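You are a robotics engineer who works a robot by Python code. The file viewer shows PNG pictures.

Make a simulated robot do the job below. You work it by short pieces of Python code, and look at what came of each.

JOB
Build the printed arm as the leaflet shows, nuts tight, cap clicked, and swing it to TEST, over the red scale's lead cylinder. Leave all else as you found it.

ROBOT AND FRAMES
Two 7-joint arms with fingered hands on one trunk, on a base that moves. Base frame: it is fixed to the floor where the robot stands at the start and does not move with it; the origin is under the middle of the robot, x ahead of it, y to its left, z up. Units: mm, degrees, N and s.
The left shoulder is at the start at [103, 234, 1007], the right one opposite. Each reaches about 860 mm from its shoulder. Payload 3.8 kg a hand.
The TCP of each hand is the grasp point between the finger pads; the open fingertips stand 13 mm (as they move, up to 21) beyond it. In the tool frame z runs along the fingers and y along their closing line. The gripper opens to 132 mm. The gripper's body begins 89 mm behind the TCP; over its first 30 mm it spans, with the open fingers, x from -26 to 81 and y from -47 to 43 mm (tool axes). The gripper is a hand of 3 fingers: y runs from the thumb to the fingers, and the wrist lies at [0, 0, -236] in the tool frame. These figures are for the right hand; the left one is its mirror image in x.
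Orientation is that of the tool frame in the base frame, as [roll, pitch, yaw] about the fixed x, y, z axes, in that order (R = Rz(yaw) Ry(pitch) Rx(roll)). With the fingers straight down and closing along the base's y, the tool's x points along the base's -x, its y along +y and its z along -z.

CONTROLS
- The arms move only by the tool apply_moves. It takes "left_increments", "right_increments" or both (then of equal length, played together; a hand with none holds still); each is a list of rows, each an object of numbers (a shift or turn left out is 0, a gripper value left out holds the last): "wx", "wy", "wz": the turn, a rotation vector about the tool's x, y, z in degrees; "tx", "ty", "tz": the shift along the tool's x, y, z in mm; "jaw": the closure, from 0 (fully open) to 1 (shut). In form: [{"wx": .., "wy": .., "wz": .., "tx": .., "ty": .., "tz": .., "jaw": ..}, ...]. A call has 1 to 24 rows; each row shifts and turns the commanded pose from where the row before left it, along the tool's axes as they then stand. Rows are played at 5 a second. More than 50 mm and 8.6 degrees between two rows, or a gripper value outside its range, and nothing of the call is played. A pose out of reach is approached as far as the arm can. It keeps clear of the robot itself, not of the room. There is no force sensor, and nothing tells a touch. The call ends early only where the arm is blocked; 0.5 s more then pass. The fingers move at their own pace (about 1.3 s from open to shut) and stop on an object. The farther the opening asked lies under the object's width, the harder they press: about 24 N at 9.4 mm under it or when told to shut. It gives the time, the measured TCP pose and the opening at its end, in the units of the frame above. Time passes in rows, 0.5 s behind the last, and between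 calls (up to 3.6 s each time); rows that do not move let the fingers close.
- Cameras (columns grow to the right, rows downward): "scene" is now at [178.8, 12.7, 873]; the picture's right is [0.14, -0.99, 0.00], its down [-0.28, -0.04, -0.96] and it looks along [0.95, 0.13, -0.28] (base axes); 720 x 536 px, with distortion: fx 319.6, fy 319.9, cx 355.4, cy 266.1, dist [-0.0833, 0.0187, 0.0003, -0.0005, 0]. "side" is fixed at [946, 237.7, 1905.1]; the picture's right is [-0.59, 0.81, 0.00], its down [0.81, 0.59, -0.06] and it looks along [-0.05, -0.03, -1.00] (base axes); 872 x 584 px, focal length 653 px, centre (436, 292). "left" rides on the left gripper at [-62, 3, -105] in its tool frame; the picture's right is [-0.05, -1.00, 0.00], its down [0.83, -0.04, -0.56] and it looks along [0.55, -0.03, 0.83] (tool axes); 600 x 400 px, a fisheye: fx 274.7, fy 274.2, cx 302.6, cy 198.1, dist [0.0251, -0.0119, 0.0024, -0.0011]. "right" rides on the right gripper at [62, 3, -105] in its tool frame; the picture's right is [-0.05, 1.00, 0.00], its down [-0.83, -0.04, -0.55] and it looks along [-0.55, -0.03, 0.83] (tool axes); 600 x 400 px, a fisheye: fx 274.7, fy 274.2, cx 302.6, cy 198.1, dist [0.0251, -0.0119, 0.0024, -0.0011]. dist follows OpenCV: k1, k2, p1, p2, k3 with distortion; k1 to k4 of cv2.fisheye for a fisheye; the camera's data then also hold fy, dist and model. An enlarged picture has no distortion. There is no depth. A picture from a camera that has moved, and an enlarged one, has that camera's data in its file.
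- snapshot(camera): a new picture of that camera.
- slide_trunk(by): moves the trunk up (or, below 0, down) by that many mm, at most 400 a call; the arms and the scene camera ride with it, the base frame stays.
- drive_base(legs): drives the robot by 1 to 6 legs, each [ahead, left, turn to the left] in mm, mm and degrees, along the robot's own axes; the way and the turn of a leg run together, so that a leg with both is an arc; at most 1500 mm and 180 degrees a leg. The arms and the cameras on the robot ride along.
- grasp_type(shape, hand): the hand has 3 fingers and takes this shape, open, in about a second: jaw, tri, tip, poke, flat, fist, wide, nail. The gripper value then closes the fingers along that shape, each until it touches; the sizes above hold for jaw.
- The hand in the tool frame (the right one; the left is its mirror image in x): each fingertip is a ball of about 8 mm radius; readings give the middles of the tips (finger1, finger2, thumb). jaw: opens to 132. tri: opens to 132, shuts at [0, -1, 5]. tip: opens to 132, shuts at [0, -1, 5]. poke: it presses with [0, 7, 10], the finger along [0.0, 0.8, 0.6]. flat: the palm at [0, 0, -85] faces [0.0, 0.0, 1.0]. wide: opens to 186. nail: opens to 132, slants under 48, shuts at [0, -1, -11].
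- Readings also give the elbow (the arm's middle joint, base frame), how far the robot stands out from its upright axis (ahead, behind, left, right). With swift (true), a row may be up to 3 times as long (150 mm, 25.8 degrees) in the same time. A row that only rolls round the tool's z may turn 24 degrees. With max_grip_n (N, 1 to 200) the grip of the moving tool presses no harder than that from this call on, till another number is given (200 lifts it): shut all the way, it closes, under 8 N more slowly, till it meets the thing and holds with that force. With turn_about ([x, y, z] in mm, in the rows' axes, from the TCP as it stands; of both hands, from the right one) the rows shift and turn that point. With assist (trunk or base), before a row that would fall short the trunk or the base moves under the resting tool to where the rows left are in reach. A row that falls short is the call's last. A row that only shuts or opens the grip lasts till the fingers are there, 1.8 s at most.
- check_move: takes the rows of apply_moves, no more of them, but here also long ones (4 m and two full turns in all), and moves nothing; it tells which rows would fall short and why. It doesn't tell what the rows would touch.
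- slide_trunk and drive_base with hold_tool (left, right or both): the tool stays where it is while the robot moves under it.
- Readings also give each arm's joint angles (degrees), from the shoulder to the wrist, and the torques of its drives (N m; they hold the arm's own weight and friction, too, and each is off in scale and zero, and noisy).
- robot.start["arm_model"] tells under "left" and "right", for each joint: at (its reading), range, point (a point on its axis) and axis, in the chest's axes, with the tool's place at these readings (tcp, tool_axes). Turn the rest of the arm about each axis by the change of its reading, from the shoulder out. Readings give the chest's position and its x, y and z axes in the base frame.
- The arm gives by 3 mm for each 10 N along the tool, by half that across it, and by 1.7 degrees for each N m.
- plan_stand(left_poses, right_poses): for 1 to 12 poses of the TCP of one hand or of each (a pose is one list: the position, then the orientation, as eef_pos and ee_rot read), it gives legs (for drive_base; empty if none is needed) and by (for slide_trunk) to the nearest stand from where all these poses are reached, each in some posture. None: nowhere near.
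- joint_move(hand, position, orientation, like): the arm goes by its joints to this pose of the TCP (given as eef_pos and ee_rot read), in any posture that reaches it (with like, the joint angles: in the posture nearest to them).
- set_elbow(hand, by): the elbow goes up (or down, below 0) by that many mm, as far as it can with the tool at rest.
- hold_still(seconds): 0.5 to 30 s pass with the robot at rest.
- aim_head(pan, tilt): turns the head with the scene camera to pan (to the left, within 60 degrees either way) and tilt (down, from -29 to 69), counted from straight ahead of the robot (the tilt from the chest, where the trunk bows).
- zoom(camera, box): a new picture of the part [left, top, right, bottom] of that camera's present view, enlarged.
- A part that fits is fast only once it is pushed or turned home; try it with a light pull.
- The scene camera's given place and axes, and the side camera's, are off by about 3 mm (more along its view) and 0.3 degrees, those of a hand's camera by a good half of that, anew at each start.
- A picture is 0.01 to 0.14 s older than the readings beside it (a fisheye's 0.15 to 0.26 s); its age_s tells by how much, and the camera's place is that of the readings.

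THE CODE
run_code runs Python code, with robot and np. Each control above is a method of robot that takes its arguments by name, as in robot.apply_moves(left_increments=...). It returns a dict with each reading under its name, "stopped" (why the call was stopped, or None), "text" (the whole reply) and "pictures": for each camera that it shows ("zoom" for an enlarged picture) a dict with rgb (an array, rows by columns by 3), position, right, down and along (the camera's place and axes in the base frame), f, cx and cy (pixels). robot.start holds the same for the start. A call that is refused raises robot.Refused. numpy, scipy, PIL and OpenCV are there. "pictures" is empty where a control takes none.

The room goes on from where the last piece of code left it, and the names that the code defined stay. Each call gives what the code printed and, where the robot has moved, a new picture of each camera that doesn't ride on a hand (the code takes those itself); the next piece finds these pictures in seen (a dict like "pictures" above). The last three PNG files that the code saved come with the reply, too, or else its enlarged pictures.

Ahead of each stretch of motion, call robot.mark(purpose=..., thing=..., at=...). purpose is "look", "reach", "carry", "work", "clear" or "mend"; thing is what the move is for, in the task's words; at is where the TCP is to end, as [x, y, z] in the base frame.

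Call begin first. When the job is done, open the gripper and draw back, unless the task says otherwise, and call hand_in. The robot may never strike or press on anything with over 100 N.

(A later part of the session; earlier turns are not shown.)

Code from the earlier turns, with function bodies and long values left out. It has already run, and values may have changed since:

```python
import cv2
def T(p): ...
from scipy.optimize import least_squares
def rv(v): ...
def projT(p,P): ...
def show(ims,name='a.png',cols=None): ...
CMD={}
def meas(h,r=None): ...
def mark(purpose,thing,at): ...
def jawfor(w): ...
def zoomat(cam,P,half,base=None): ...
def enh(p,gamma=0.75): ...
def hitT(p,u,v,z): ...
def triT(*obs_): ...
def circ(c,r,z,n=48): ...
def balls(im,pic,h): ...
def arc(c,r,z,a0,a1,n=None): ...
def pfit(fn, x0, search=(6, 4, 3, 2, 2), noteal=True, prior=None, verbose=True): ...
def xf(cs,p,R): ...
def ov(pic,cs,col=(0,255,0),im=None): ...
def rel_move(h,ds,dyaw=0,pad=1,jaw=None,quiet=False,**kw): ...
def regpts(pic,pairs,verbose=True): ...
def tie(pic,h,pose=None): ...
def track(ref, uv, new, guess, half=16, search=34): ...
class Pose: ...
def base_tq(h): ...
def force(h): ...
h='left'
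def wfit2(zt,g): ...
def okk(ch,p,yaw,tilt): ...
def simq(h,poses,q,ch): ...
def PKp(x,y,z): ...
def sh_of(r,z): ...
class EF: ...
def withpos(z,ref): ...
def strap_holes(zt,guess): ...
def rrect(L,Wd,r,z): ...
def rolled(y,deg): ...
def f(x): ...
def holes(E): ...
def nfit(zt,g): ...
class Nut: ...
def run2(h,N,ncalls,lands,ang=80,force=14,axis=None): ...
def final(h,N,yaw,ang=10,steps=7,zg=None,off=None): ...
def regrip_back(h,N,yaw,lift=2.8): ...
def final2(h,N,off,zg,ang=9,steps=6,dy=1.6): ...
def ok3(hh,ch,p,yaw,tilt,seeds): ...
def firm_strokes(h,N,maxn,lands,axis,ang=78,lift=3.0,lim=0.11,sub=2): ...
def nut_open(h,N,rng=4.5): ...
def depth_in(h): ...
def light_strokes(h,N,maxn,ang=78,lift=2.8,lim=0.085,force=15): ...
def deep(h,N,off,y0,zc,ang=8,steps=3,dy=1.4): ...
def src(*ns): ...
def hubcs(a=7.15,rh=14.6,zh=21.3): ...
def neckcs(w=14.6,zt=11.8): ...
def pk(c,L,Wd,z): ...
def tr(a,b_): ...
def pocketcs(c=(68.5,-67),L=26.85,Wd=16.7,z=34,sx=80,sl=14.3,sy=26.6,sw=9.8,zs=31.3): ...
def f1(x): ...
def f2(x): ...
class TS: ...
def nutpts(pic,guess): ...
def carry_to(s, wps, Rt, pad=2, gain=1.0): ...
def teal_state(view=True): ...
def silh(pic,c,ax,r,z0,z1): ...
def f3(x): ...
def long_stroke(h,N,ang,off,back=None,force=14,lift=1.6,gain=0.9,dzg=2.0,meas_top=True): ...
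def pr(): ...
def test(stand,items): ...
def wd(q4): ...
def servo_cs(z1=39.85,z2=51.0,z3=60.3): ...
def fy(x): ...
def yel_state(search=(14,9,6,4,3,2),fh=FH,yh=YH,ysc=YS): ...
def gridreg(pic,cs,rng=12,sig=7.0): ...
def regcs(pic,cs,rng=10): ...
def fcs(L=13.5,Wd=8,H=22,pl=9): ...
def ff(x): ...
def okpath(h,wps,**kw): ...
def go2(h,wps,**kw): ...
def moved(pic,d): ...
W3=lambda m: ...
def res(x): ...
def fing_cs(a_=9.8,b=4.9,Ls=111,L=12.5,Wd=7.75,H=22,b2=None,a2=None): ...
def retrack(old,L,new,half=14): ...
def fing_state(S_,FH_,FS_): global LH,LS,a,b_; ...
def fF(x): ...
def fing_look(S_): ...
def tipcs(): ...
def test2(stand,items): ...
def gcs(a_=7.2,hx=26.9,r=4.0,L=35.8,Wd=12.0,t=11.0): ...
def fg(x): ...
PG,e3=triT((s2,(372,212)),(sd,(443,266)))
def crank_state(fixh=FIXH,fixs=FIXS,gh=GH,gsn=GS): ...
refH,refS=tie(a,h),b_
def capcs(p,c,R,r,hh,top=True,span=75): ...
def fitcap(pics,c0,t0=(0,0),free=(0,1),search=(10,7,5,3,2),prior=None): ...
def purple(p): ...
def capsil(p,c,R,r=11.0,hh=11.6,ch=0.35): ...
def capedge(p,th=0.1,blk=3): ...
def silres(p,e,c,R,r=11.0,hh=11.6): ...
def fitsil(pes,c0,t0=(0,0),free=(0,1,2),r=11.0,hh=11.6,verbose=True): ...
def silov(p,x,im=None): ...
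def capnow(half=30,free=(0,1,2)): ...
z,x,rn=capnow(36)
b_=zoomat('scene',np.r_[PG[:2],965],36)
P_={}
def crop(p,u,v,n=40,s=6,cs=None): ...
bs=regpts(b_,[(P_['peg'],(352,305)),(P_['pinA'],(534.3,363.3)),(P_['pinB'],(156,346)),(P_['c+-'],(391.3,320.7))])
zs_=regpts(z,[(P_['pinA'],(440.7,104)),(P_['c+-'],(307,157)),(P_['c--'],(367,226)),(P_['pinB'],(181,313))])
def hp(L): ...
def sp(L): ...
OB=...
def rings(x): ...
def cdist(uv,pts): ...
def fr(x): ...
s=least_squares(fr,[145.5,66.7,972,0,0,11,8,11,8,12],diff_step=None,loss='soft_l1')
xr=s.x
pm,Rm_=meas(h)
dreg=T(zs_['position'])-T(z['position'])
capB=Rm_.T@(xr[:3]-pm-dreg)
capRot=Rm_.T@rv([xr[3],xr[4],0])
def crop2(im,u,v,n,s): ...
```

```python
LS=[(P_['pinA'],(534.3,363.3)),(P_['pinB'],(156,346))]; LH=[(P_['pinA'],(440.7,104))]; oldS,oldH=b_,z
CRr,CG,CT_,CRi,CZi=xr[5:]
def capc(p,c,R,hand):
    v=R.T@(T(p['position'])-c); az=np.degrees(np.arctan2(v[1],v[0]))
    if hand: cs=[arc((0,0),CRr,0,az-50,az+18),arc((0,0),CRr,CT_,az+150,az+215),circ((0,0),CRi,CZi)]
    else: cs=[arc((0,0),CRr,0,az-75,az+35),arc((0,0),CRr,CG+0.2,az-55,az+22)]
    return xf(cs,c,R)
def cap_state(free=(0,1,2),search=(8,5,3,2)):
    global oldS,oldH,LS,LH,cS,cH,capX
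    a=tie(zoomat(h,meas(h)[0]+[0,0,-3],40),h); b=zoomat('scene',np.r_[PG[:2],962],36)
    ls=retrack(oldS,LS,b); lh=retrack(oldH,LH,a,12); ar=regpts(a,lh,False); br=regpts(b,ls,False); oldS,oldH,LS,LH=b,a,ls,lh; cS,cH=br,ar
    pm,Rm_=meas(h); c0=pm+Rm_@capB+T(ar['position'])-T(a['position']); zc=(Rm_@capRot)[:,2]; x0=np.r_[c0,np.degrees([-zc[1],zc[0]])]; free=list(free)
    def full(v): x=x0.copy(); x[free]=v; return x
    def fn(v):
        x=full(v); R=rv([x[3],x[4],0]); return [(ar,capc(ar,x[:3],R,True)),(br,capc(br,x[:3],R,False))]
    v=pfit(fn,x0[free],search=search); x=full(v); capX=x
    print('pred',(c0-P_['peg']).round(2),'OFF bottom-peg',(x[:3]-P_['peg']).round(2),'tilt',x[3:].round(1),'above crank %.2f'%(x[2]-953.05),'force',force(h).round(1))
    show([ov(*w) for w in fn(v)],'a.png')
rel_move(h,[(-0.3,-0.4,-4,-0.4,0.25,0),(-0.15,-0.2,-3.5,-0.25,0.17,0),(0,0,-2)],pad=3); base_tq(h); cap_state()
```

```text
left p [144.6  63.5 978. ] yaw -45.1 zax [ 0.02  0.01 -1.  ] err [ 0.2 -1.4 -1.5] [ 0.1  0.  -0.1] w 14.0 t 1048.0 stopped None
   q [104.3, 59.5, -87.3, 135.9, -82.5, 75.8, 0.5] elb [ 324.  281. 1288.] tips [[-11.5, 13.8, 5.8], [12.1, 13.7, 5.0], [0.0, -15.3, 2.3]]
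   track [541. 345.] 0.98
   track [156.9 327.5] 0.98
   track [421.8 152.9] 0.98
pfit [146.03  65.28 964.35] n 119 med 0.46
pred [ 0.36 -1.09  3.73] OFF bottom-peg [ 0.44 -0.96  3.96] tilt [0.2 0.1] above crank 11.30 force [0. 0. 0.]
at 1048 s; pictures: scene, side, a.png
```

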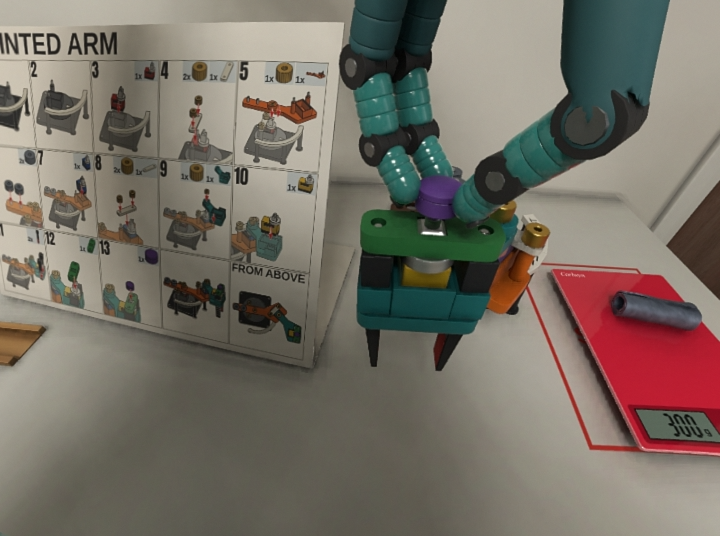

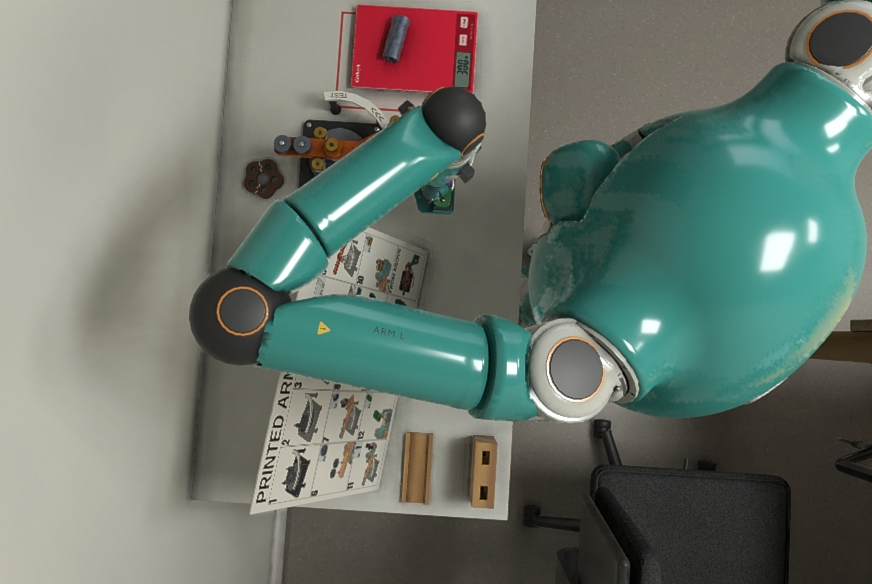

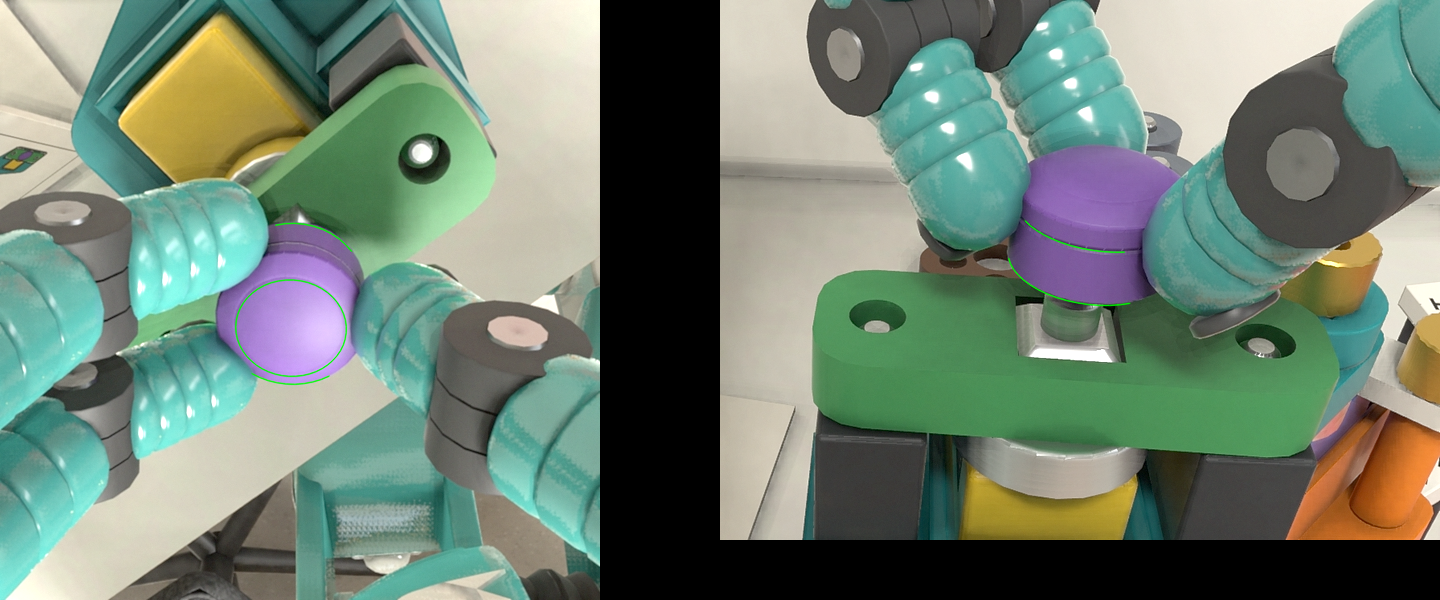

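```python
rel_move(h,[(-0.35,0.9,-1.8),(0,0.1,-1.8),(0,0,-1.8)],pad=2); cap_state()
```

```text
left p [142.6  64.4 972.7] yaw -45.1 zax [ 0.02  0.01 -1.  ] err [-1.3 -1.6 -1.4] [ 0.1  0.  -0.1] w 14.0 t 1049.2 stopped None
   q [103.6, 59.1, -87.8, 136.2, -83.8, 75.4, 1.1] elb [ 324.  282. 1287.] tips [[-11.5, 13.8, 5.8], [12.1, 13.7, 5.0], [0.0, -15.3, 2.3]]
   track [542.3 346.6] 0.72
   track [156.9 329.1] 0.97
   track [413.2 147.8] 0.93
pfit [145.2   66.68 958.29] n 119 med 0.51
pred [-0.61  0.21 -1.83] OFF bottom-peg [-0.39  0.44 -2.09] tilt [0.2 0.1] above crank 5.24 force [-0.  -0.6 -1.4]
at 1049 s; pictures: scene, side, a.png
```

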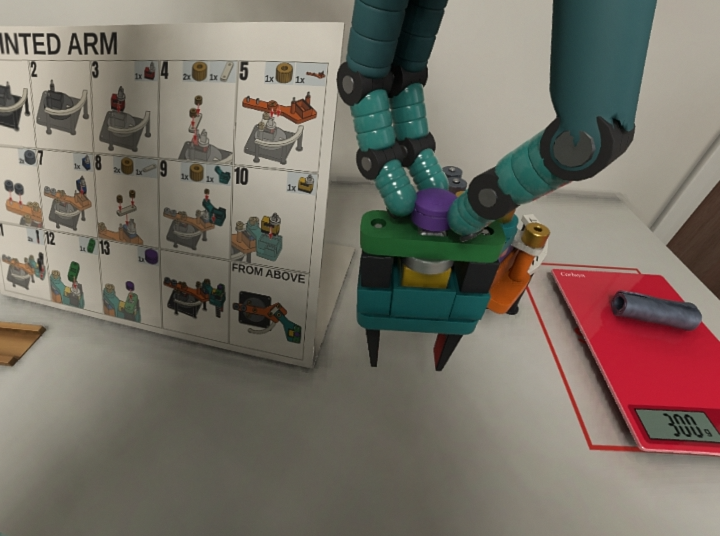

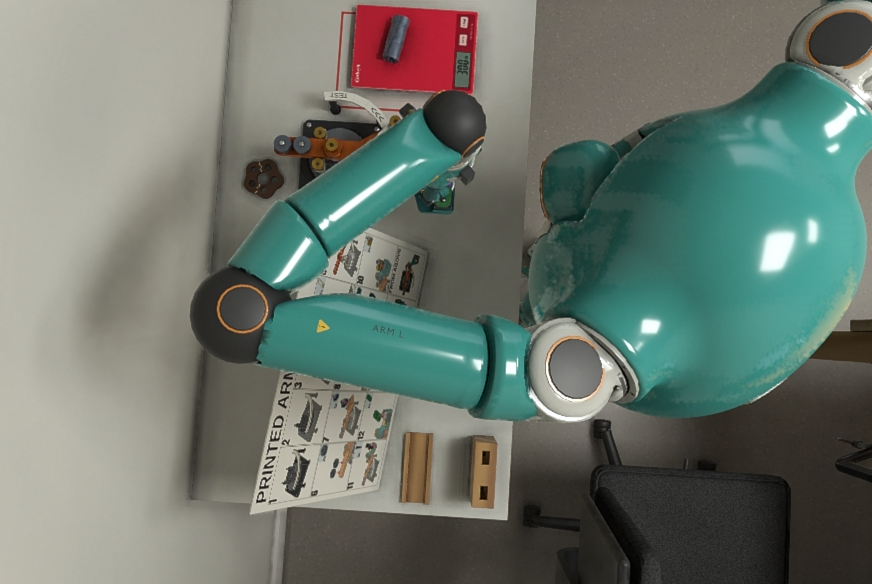

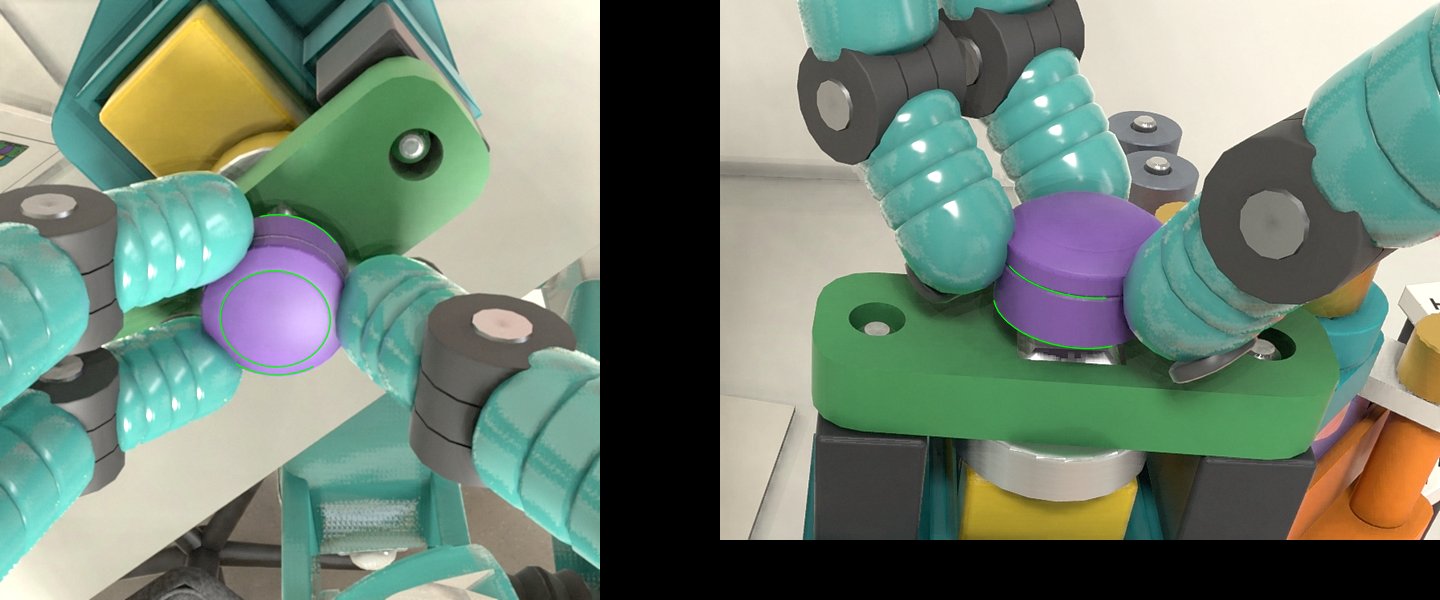

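```python
LS=[l for l in LS if l[1][0]<300]
mark('work','purple cap',CMD[h][0]+[0,0,-7])
rel_move(h,[(0.2,-0.2,-1.5),(0,0,-1.5),(0,0,-1.0)],pad=2); cap_state()
```

```text
left p [143.9  64.4 969.8] yaw -45.1 zax [ 0.02  0.01 -1.  ] err [-0.3 -1.3 -0.3] [ 0.  -0.1 -0.1] w 14.0 t 1050.3 stopped None
   q [103.2, 59.1, -88.0, 136.4, -84.4, 75.2, 1.3] elb [ 326.  284. 1284.] tips [[-11.5, 13.8, 5.8], [12.1, 13.7, 5.0], [0.0, -15.3, 2.3]]
   track [154.5 329.7] 0.98
   track [416.5 156. ] 0.94
pfit [145.75  66.82 955.38] n 108 med 0.56
pred [-0.05  0.27 -4.4 ] OFF bottom-peg [ 0.16  0.57 -5.  ] tilt [0.2 0.1] above crank 2.33 force [-0.1  0.3  0.1]
at 1050 s; pictures: scene, side, a.png
```

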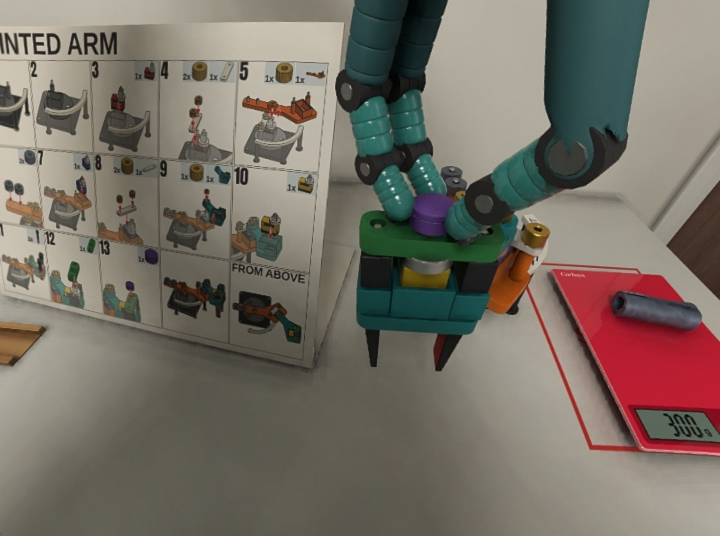

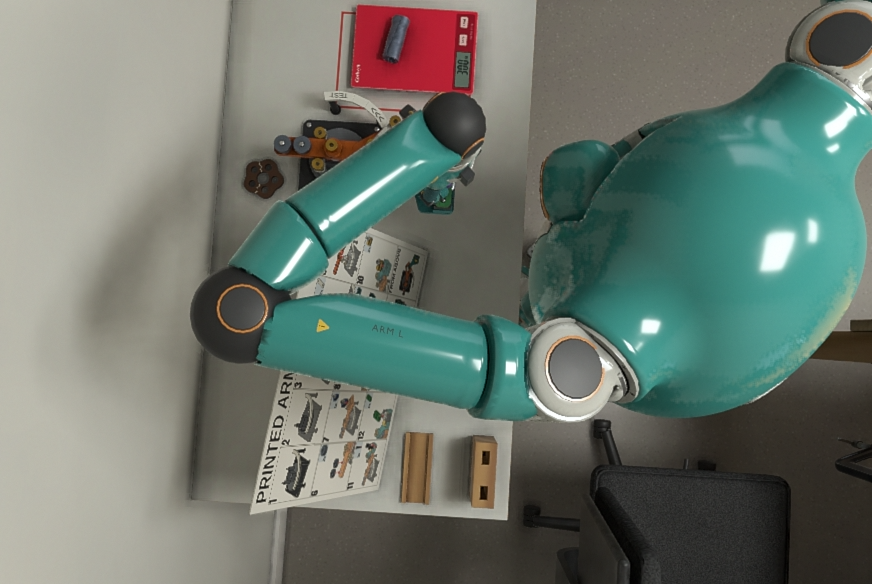

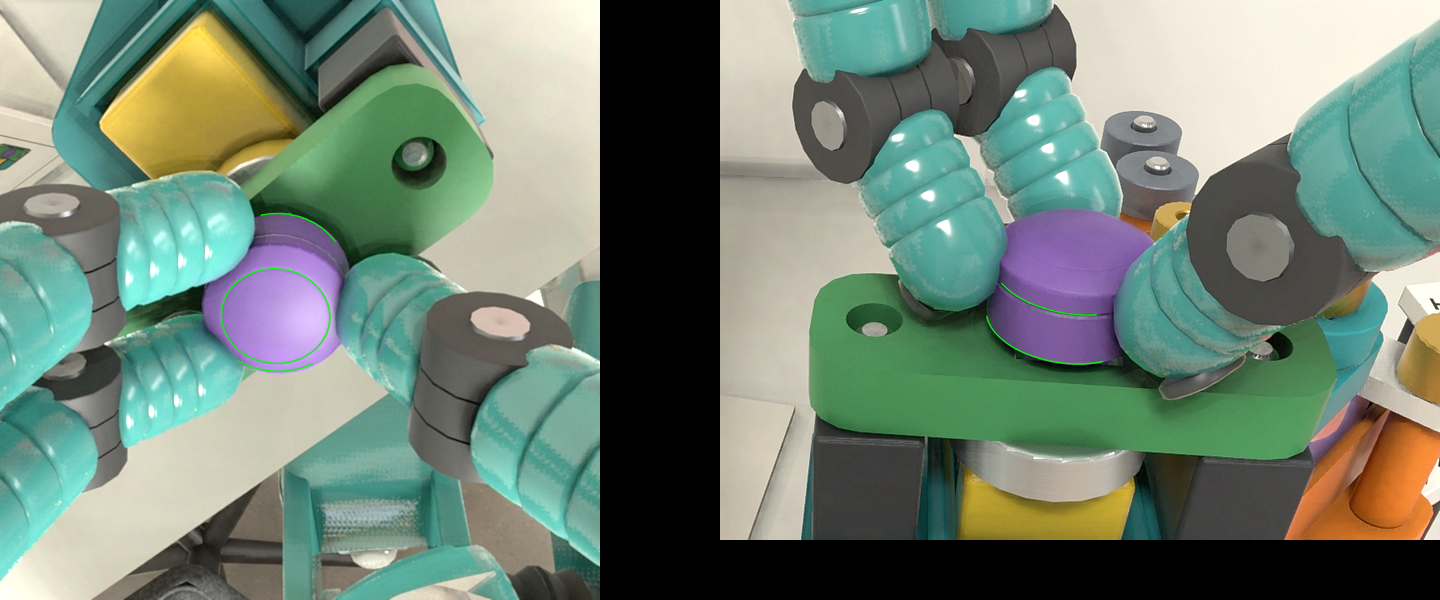

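```python
rel_move(h,[(0,-0.2,-1.5),(0,0,-1.5),(0,0,-1.0)],pad=2); cap_state()
```

```text
left p [143.9  66.2 967.3] yaw -45.1 zax [ 0.02  0.01 -1.  ] err [-0.3  0.7  1.2] [ 0.1  0.  -0.1] w 14.2 t 1051.5 stopped None
   q [102.9, 59.1, -88.1, 136.3, -84.7, 75.2, 1.3] elb [ 328.  283. 1286.] tips [[-12.9, 13.3, 4.7], [12.1, 13.7, 5.0], [0.0, -15.3, 2.3]]
   track [149.5 333.8] 0.97
   track [428.8 152.4] 0.94
pfit [145.83  66.69 953.18] n 71 med 0.44
pred [ 0.14  0.11 -7.86] OFF bottom-peg [ 0.24  0.45 -7.2 ] tilt [0.2 0.1] above crank 0.13 force [-0.  -0.  -4.3]
at 1052 s; pictures: scene, side, a.png
```

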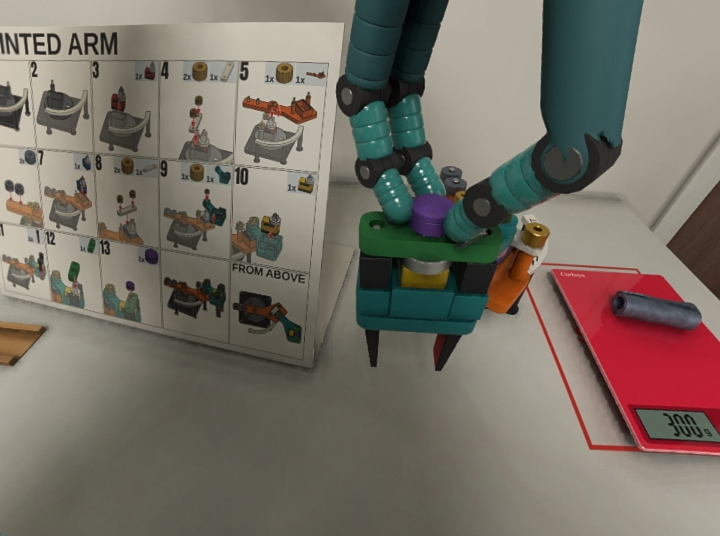

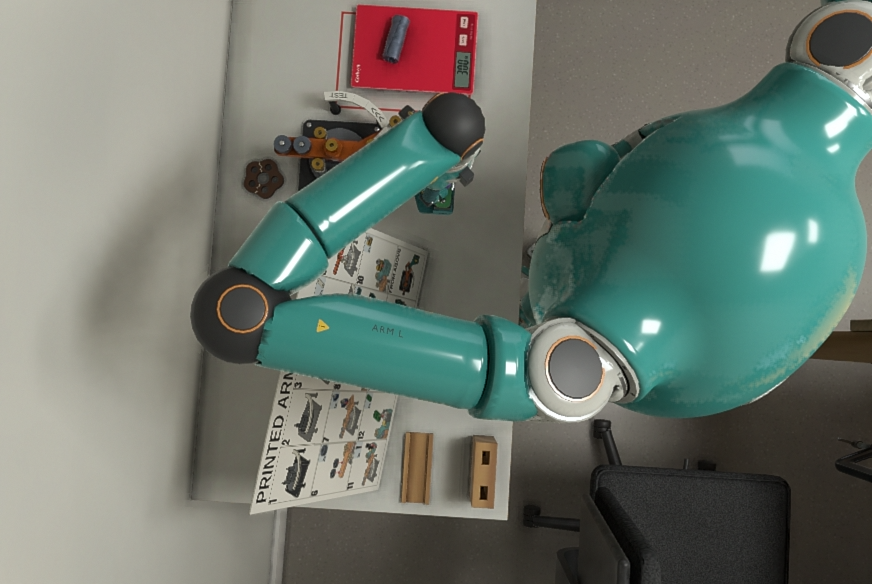

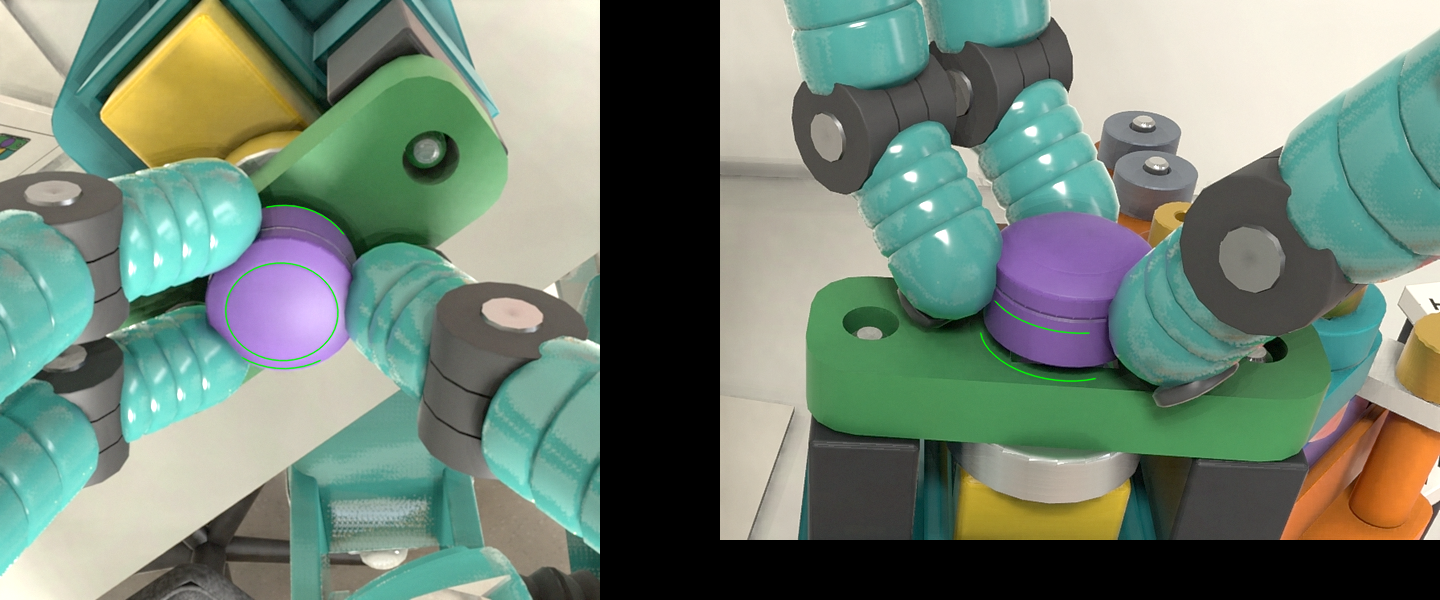

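```python
Rn=CMD[h][1]; sh=-2.0*Rn[:,1]; sh[2]=0
mark('work','purple cap',CMD[h][0]+sh+[0,0,8])
rel_move(h,[(0,0,1.3),(0,0,1.2),(0,0,5),(sh[0]/2,sh[1]/2,8),(sh[0]/2,sh[1]/2,2),(0,0,0)],pad=1,jaw=[None,jawfor(23),None,None,1.0,None],max_grip_n=60)
base_tq(h)
def capview(name='a.png'):
    a=tie(zoomat(h,meas(h)[0]+[0,0,-10],40),h); b=zoomat('scene',np.r_[PG[:2],962],36); return a,b
a,b=capview(); pre_b=b
show([balls(enh(a),a,h),balls(enh(b),b,h)],'a.png')
```

```text
left p [142.2  64.4 985.3] yaw -45.1 zax [ 0.02  0.01 -1.  ] err [-0.6  0.3  1.7] [ 0.1  0.  -0.1] w 0.1 t 1053.4 stopped None
   q [104.7, 59.5, -86.3, 136.0, -81.5, 76.4, 0.7] elb [ 325.  282. 1292.] tips [[-12.2, 5.0, 6.0], [11.4, 6.1, 5.9], [-0.3, -8.5, 3.9]]
at 1053 s; pictures: scene, side, a.png
```

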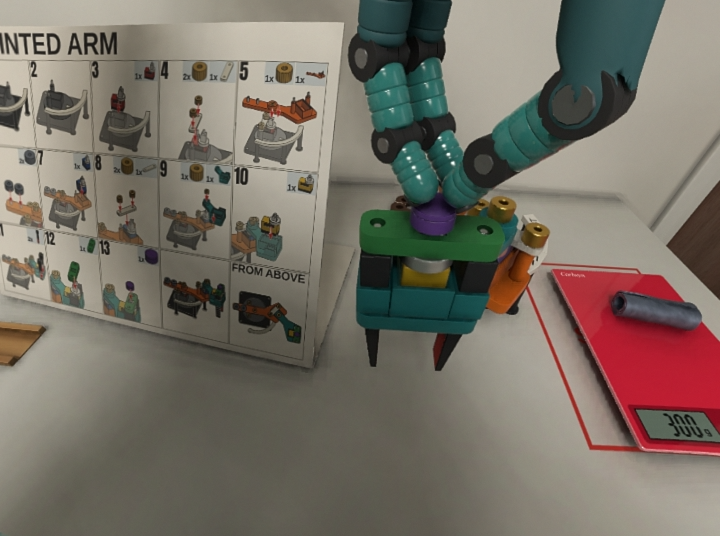

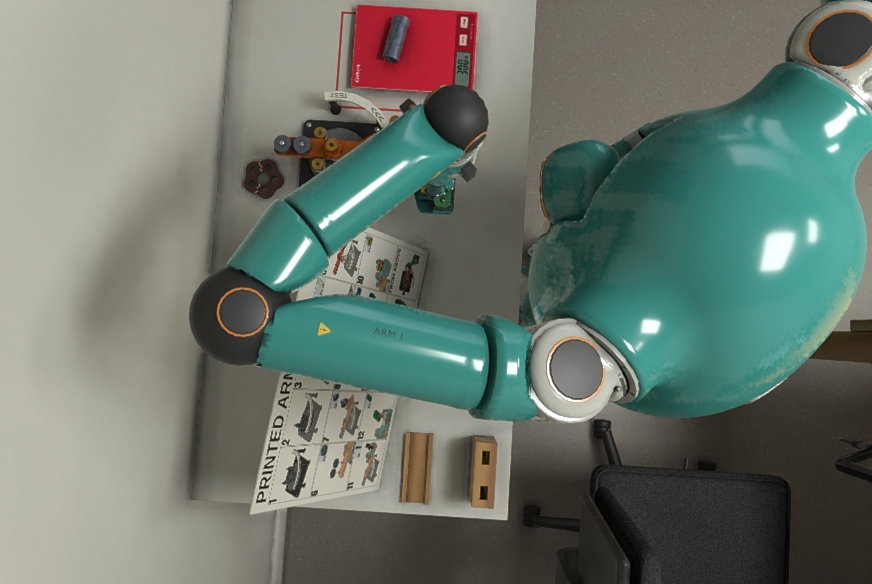

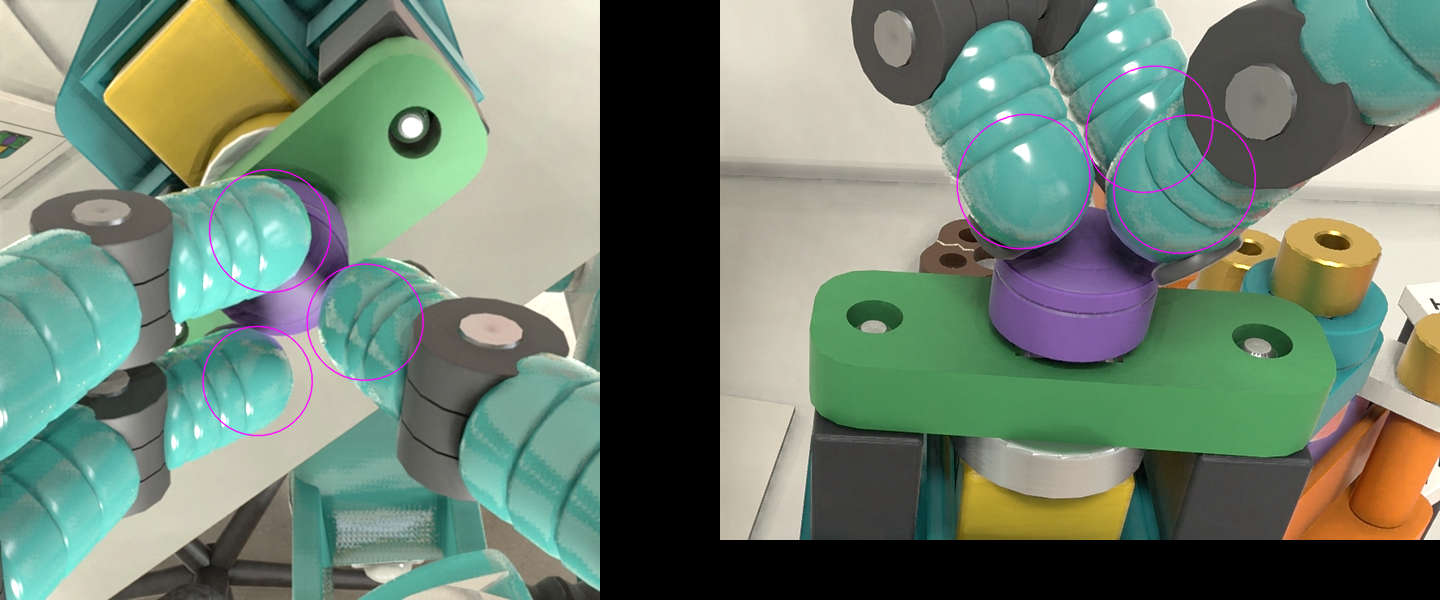

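```python
def capgap(b):
    o={}
    for nm,uv in [('cap',(352,358)),('hB',(152,318)),('hA',(548,343)),('disc',(335,492)),('front',(600,445))]:
        u,c=track(pre_b,uv,b,np.array(uv,float),16 if nm!='cap' else 10,40); o[nm]=(u-uv,c)
    print({k:(v[0].round(1).tolist(),round(v[1],2)) for k,v in o.items()},'force',force(h).round(1))
rel_move(h,[(0.3,0.3,-3),(0,0,-2.5),(0,0,-1.5),(0,0,-1.5)],pad=2); a,b=capview(); capgap(b)
show([enh(a),enh(b)],'a.png')
```

```text
left p [142.2  63.1 976.9] yaw -45.3 zax [ 0.02  0.01 -1.  ] err [-0.9 -1.3  1.8] [-0.1 -0.1 -0.3] w 0.1 t 1054.7 stopped None
   q [103.7, 59.1, -86.8, 136.1, -82.9, 75.9, 1.1] elb [ 323.  281. 1287.] tips [[-12.4, 0.4, 3.5], [12.0, 0.6, 3.7], [0.3, -2.5, 0.4]]
{'cap': ([-15.1, 12.0], 0.93), 'hB': ([-10.1, 6.5], 0.98), 'hA': ([-12.0, 4.6], 0.98), 'disc': ([-13.1, 4.2], 0.99), 'front': ([-9.8, 7.1], 0.89)} force [ 1.1  1.1 -5.4]
at 1055 s; pictures: scene, side, a.png
```

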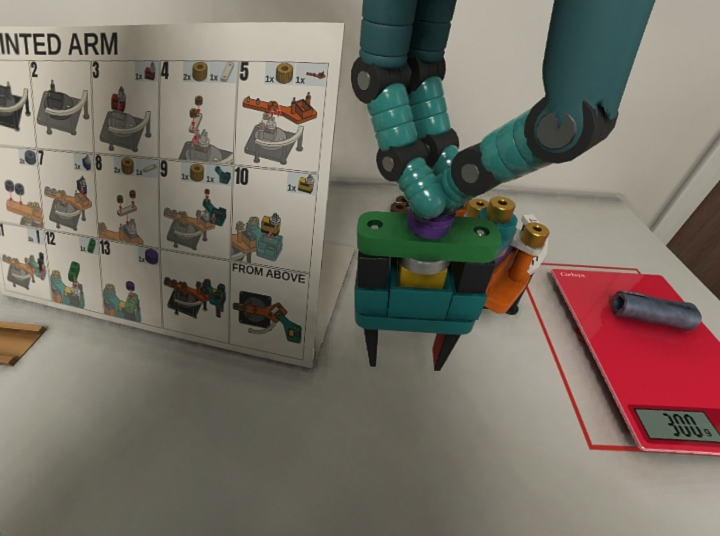

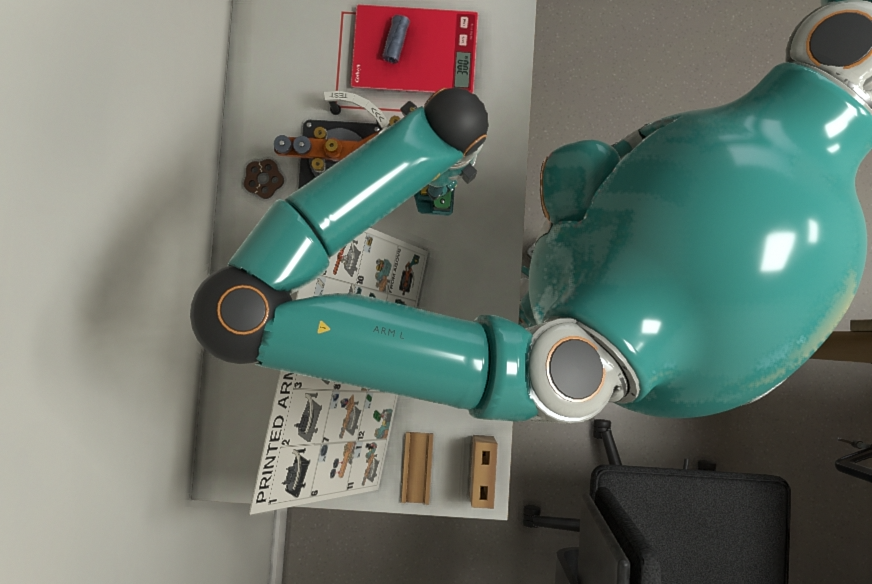

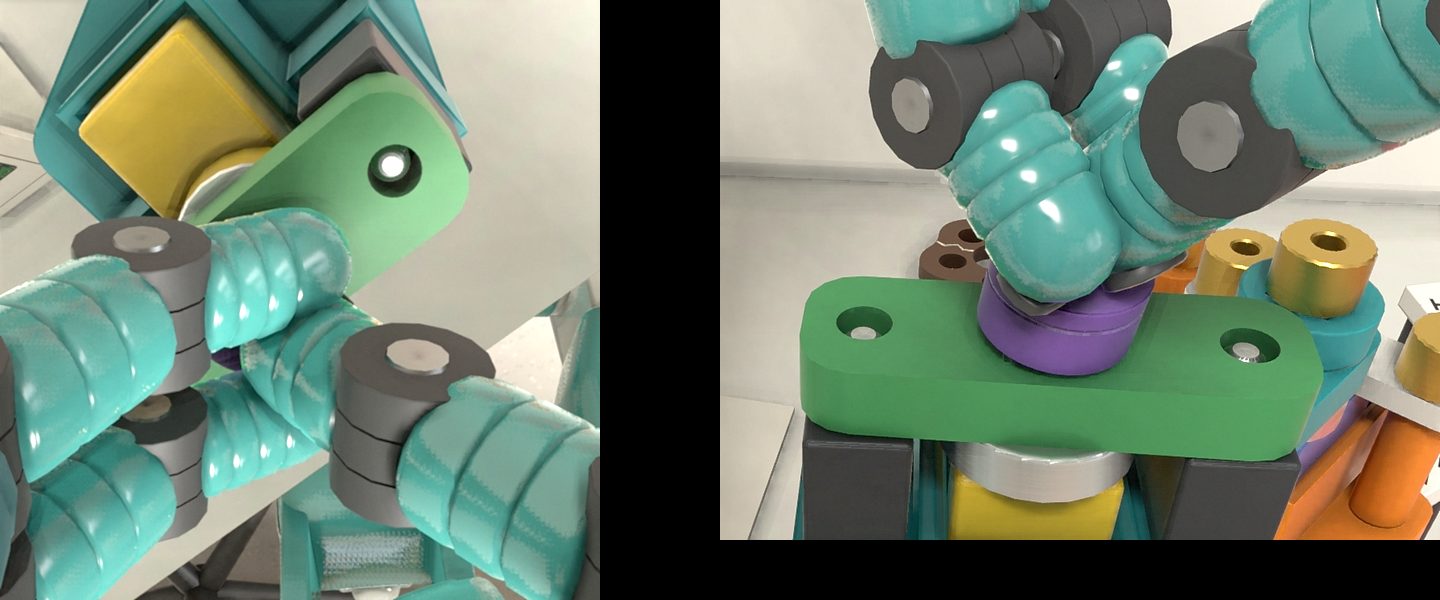

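```python
pm,Rm_=meas(h)
uA,cA=track(oldH,LH[0][1],a,np.array([393,164.]),12,20); print(uA,cA)
pinA_now=hitT(a,393,164,951.5); peg_now=pinA_now+(P_['peg']-P_['pinA']); print(pinA_now,peg_now,'axis in tool',(Rm_.T@(np.r_[peg_now[:2],967]-pm)).round(2))
print('by scene',triT((b,(525,350)),(a,(393,164))))
show([crop(b,345,290,110,4),crop(pre_b,355,290,110,4)],'a.png')
```

```text
[392.65 166.35] 0.8046945333480835
[146.08  40.06 951.5 ] [145.96  67.31 959.88] axis in tool [ 0.37  5.4  10.01]
by scene (array([146.  ,  40.52, 950.75]), array([0.38, 0.38]))
at 1055 s; pictures: a.png
```

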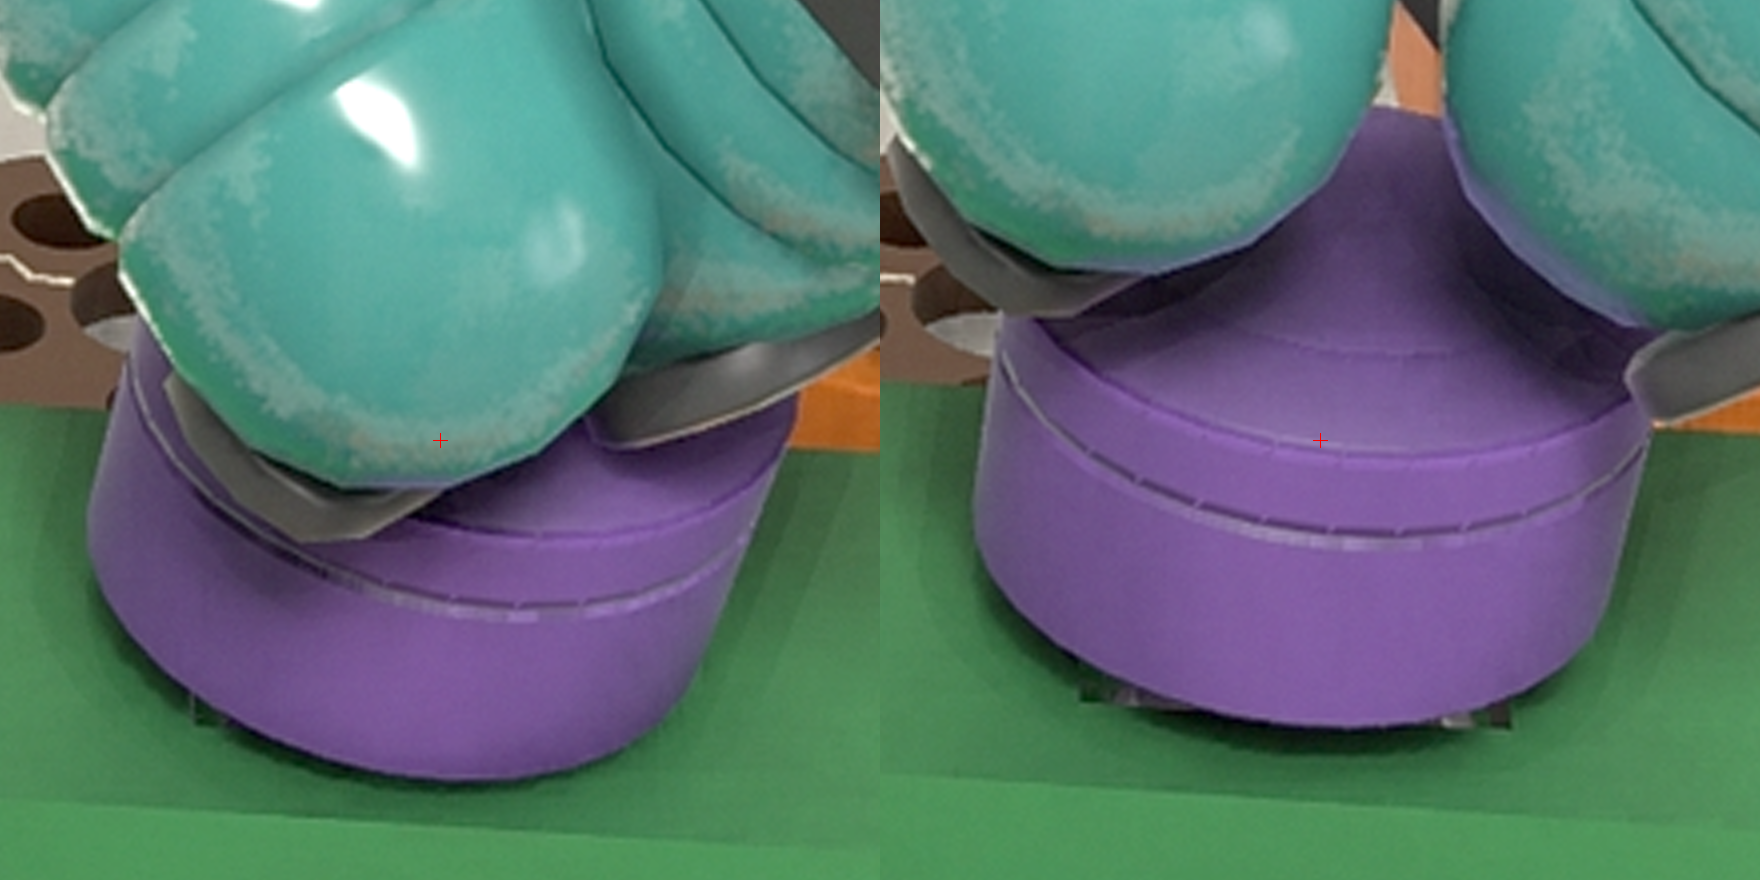

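```python
Rn=CMD[h][1]; sh=5.6*Rn[:,1]+0.3*Rn[:,0]; sh[2]=0
mark('mend','purple cap',CMD[h][0]+sh+[0,0,5])
rel_move(h,[(0,0,4),(sh[0]*0.4,sh[1]*0.4,3),(sh[0]*0.6,sh[1]*0.6,0),(0,0,-1.5)],pad=3); base_tq(h)
a,b=capview(); capgap(b); pm,Rm_=meas(h)
uA,cA=track(oldH,LH[0][1],a,projT(a,pinA_now)[0],12,25); print(uA,cA)
pinA_now=hitT(a,*uA,951.9); peg_now=pinA_now+(P_['peg']-P_['pinA']); print(peg_now,'axis in tool',(Rm_.T@(np.r_[peg_now[:2],969]-pm)).round(2))
show([enh(a),enh(b)],'a.png')
```

```text
left p [146.3  67.8 979.8] yaw -45.2 zax [ 0.02  0.01 -1.  ] err [-0.5 -0.8 -0.8] [-0.1 -0.1 -0.2] w 0.1 t 1056.2 stopped None
   q [103.7, 60.6, -86.5, 136.7, -82.5, 76.3, 0.2] elb [ 326.  289. 1290.] tips [[-11.6, 0.1, 3.2], [12.0, 0.6, 3.7], [0.3, -2.5, 0.4]]
{'cap': ([-15.6, -1.0], 0.99), 'hB': ([-8.8, 0.9], 0.99), 'hA': ([-10.5, 1.1], 0.97), 'disc': ([-9.8, -0.1], 1.0), 'front': ([-8.2, 4.9], 0.89)} force [0. 0. 0.]
[435.05 158.26] 0.774975061416626
[145.42  66.89 960.28] axis in tool [ 0.06 -1.47 10.77]
at 1056 s; pictures: scene, side, a.png
```

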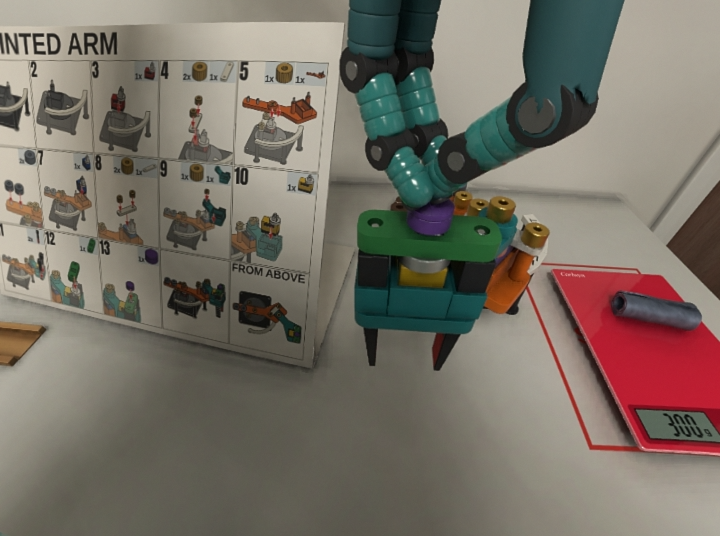

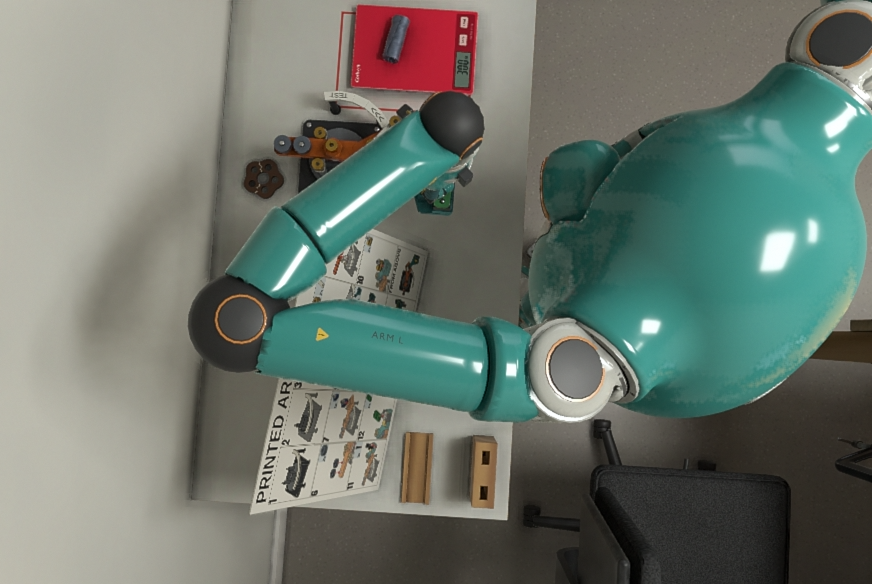

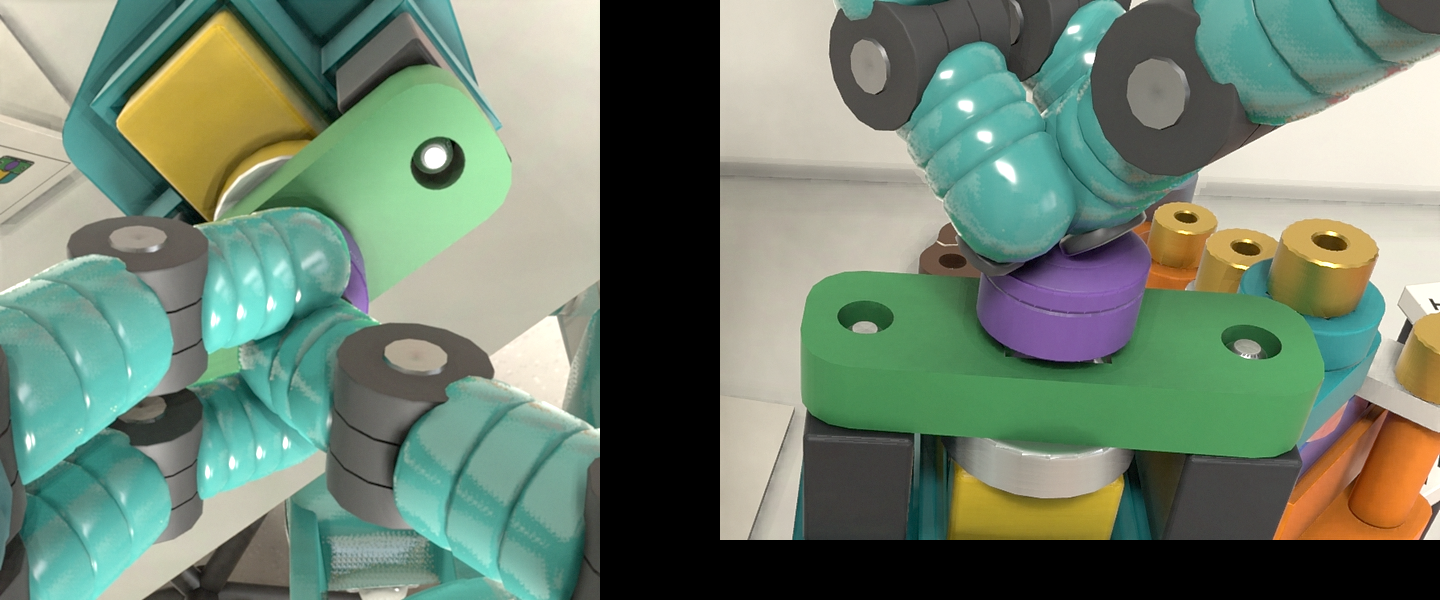

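```python
mark('work','purple cap',CMD[h][0]+[0,0,-7])
rel_move(h,[(0,0,-2),(0,0,-2),(0,0,-2)],pad=2); a,b=capview(); capgap(b)
show([enh(a),enh(b)],'a.png')
```

```text
left p [145.2  68.  977.2] yaw -45.2 zax [ 0.02  0.01 -1.  ] err [-1.6 -0.7  2.6] [-0.1 -0.1 -0.2] w 0.1 t 1057.3 stopped None
   q [103.3, 60.6, -86.6, 136.6, -82.9, 76.1, 0.1] elb [ 325.  288. 1287.] tips [[-11.6, 0.1, 3.2], [12.0, 0.6, 3.7], [0.3, -2.5, 0.4]]
{'cap': ([-16.7, 8.9], 0.96), 'hB': ([-11.6, 3.1], 0.99), 'hA': ([-13.9, 2.7], 0.97), 'disc': ([-14.5, 1.3], 0.99), 'front': ([-2.3, -0.2], 0.86)} force [ 1.8 -0.9 -9.1]
at 1057 s; pictures: scene, side, a.png
```

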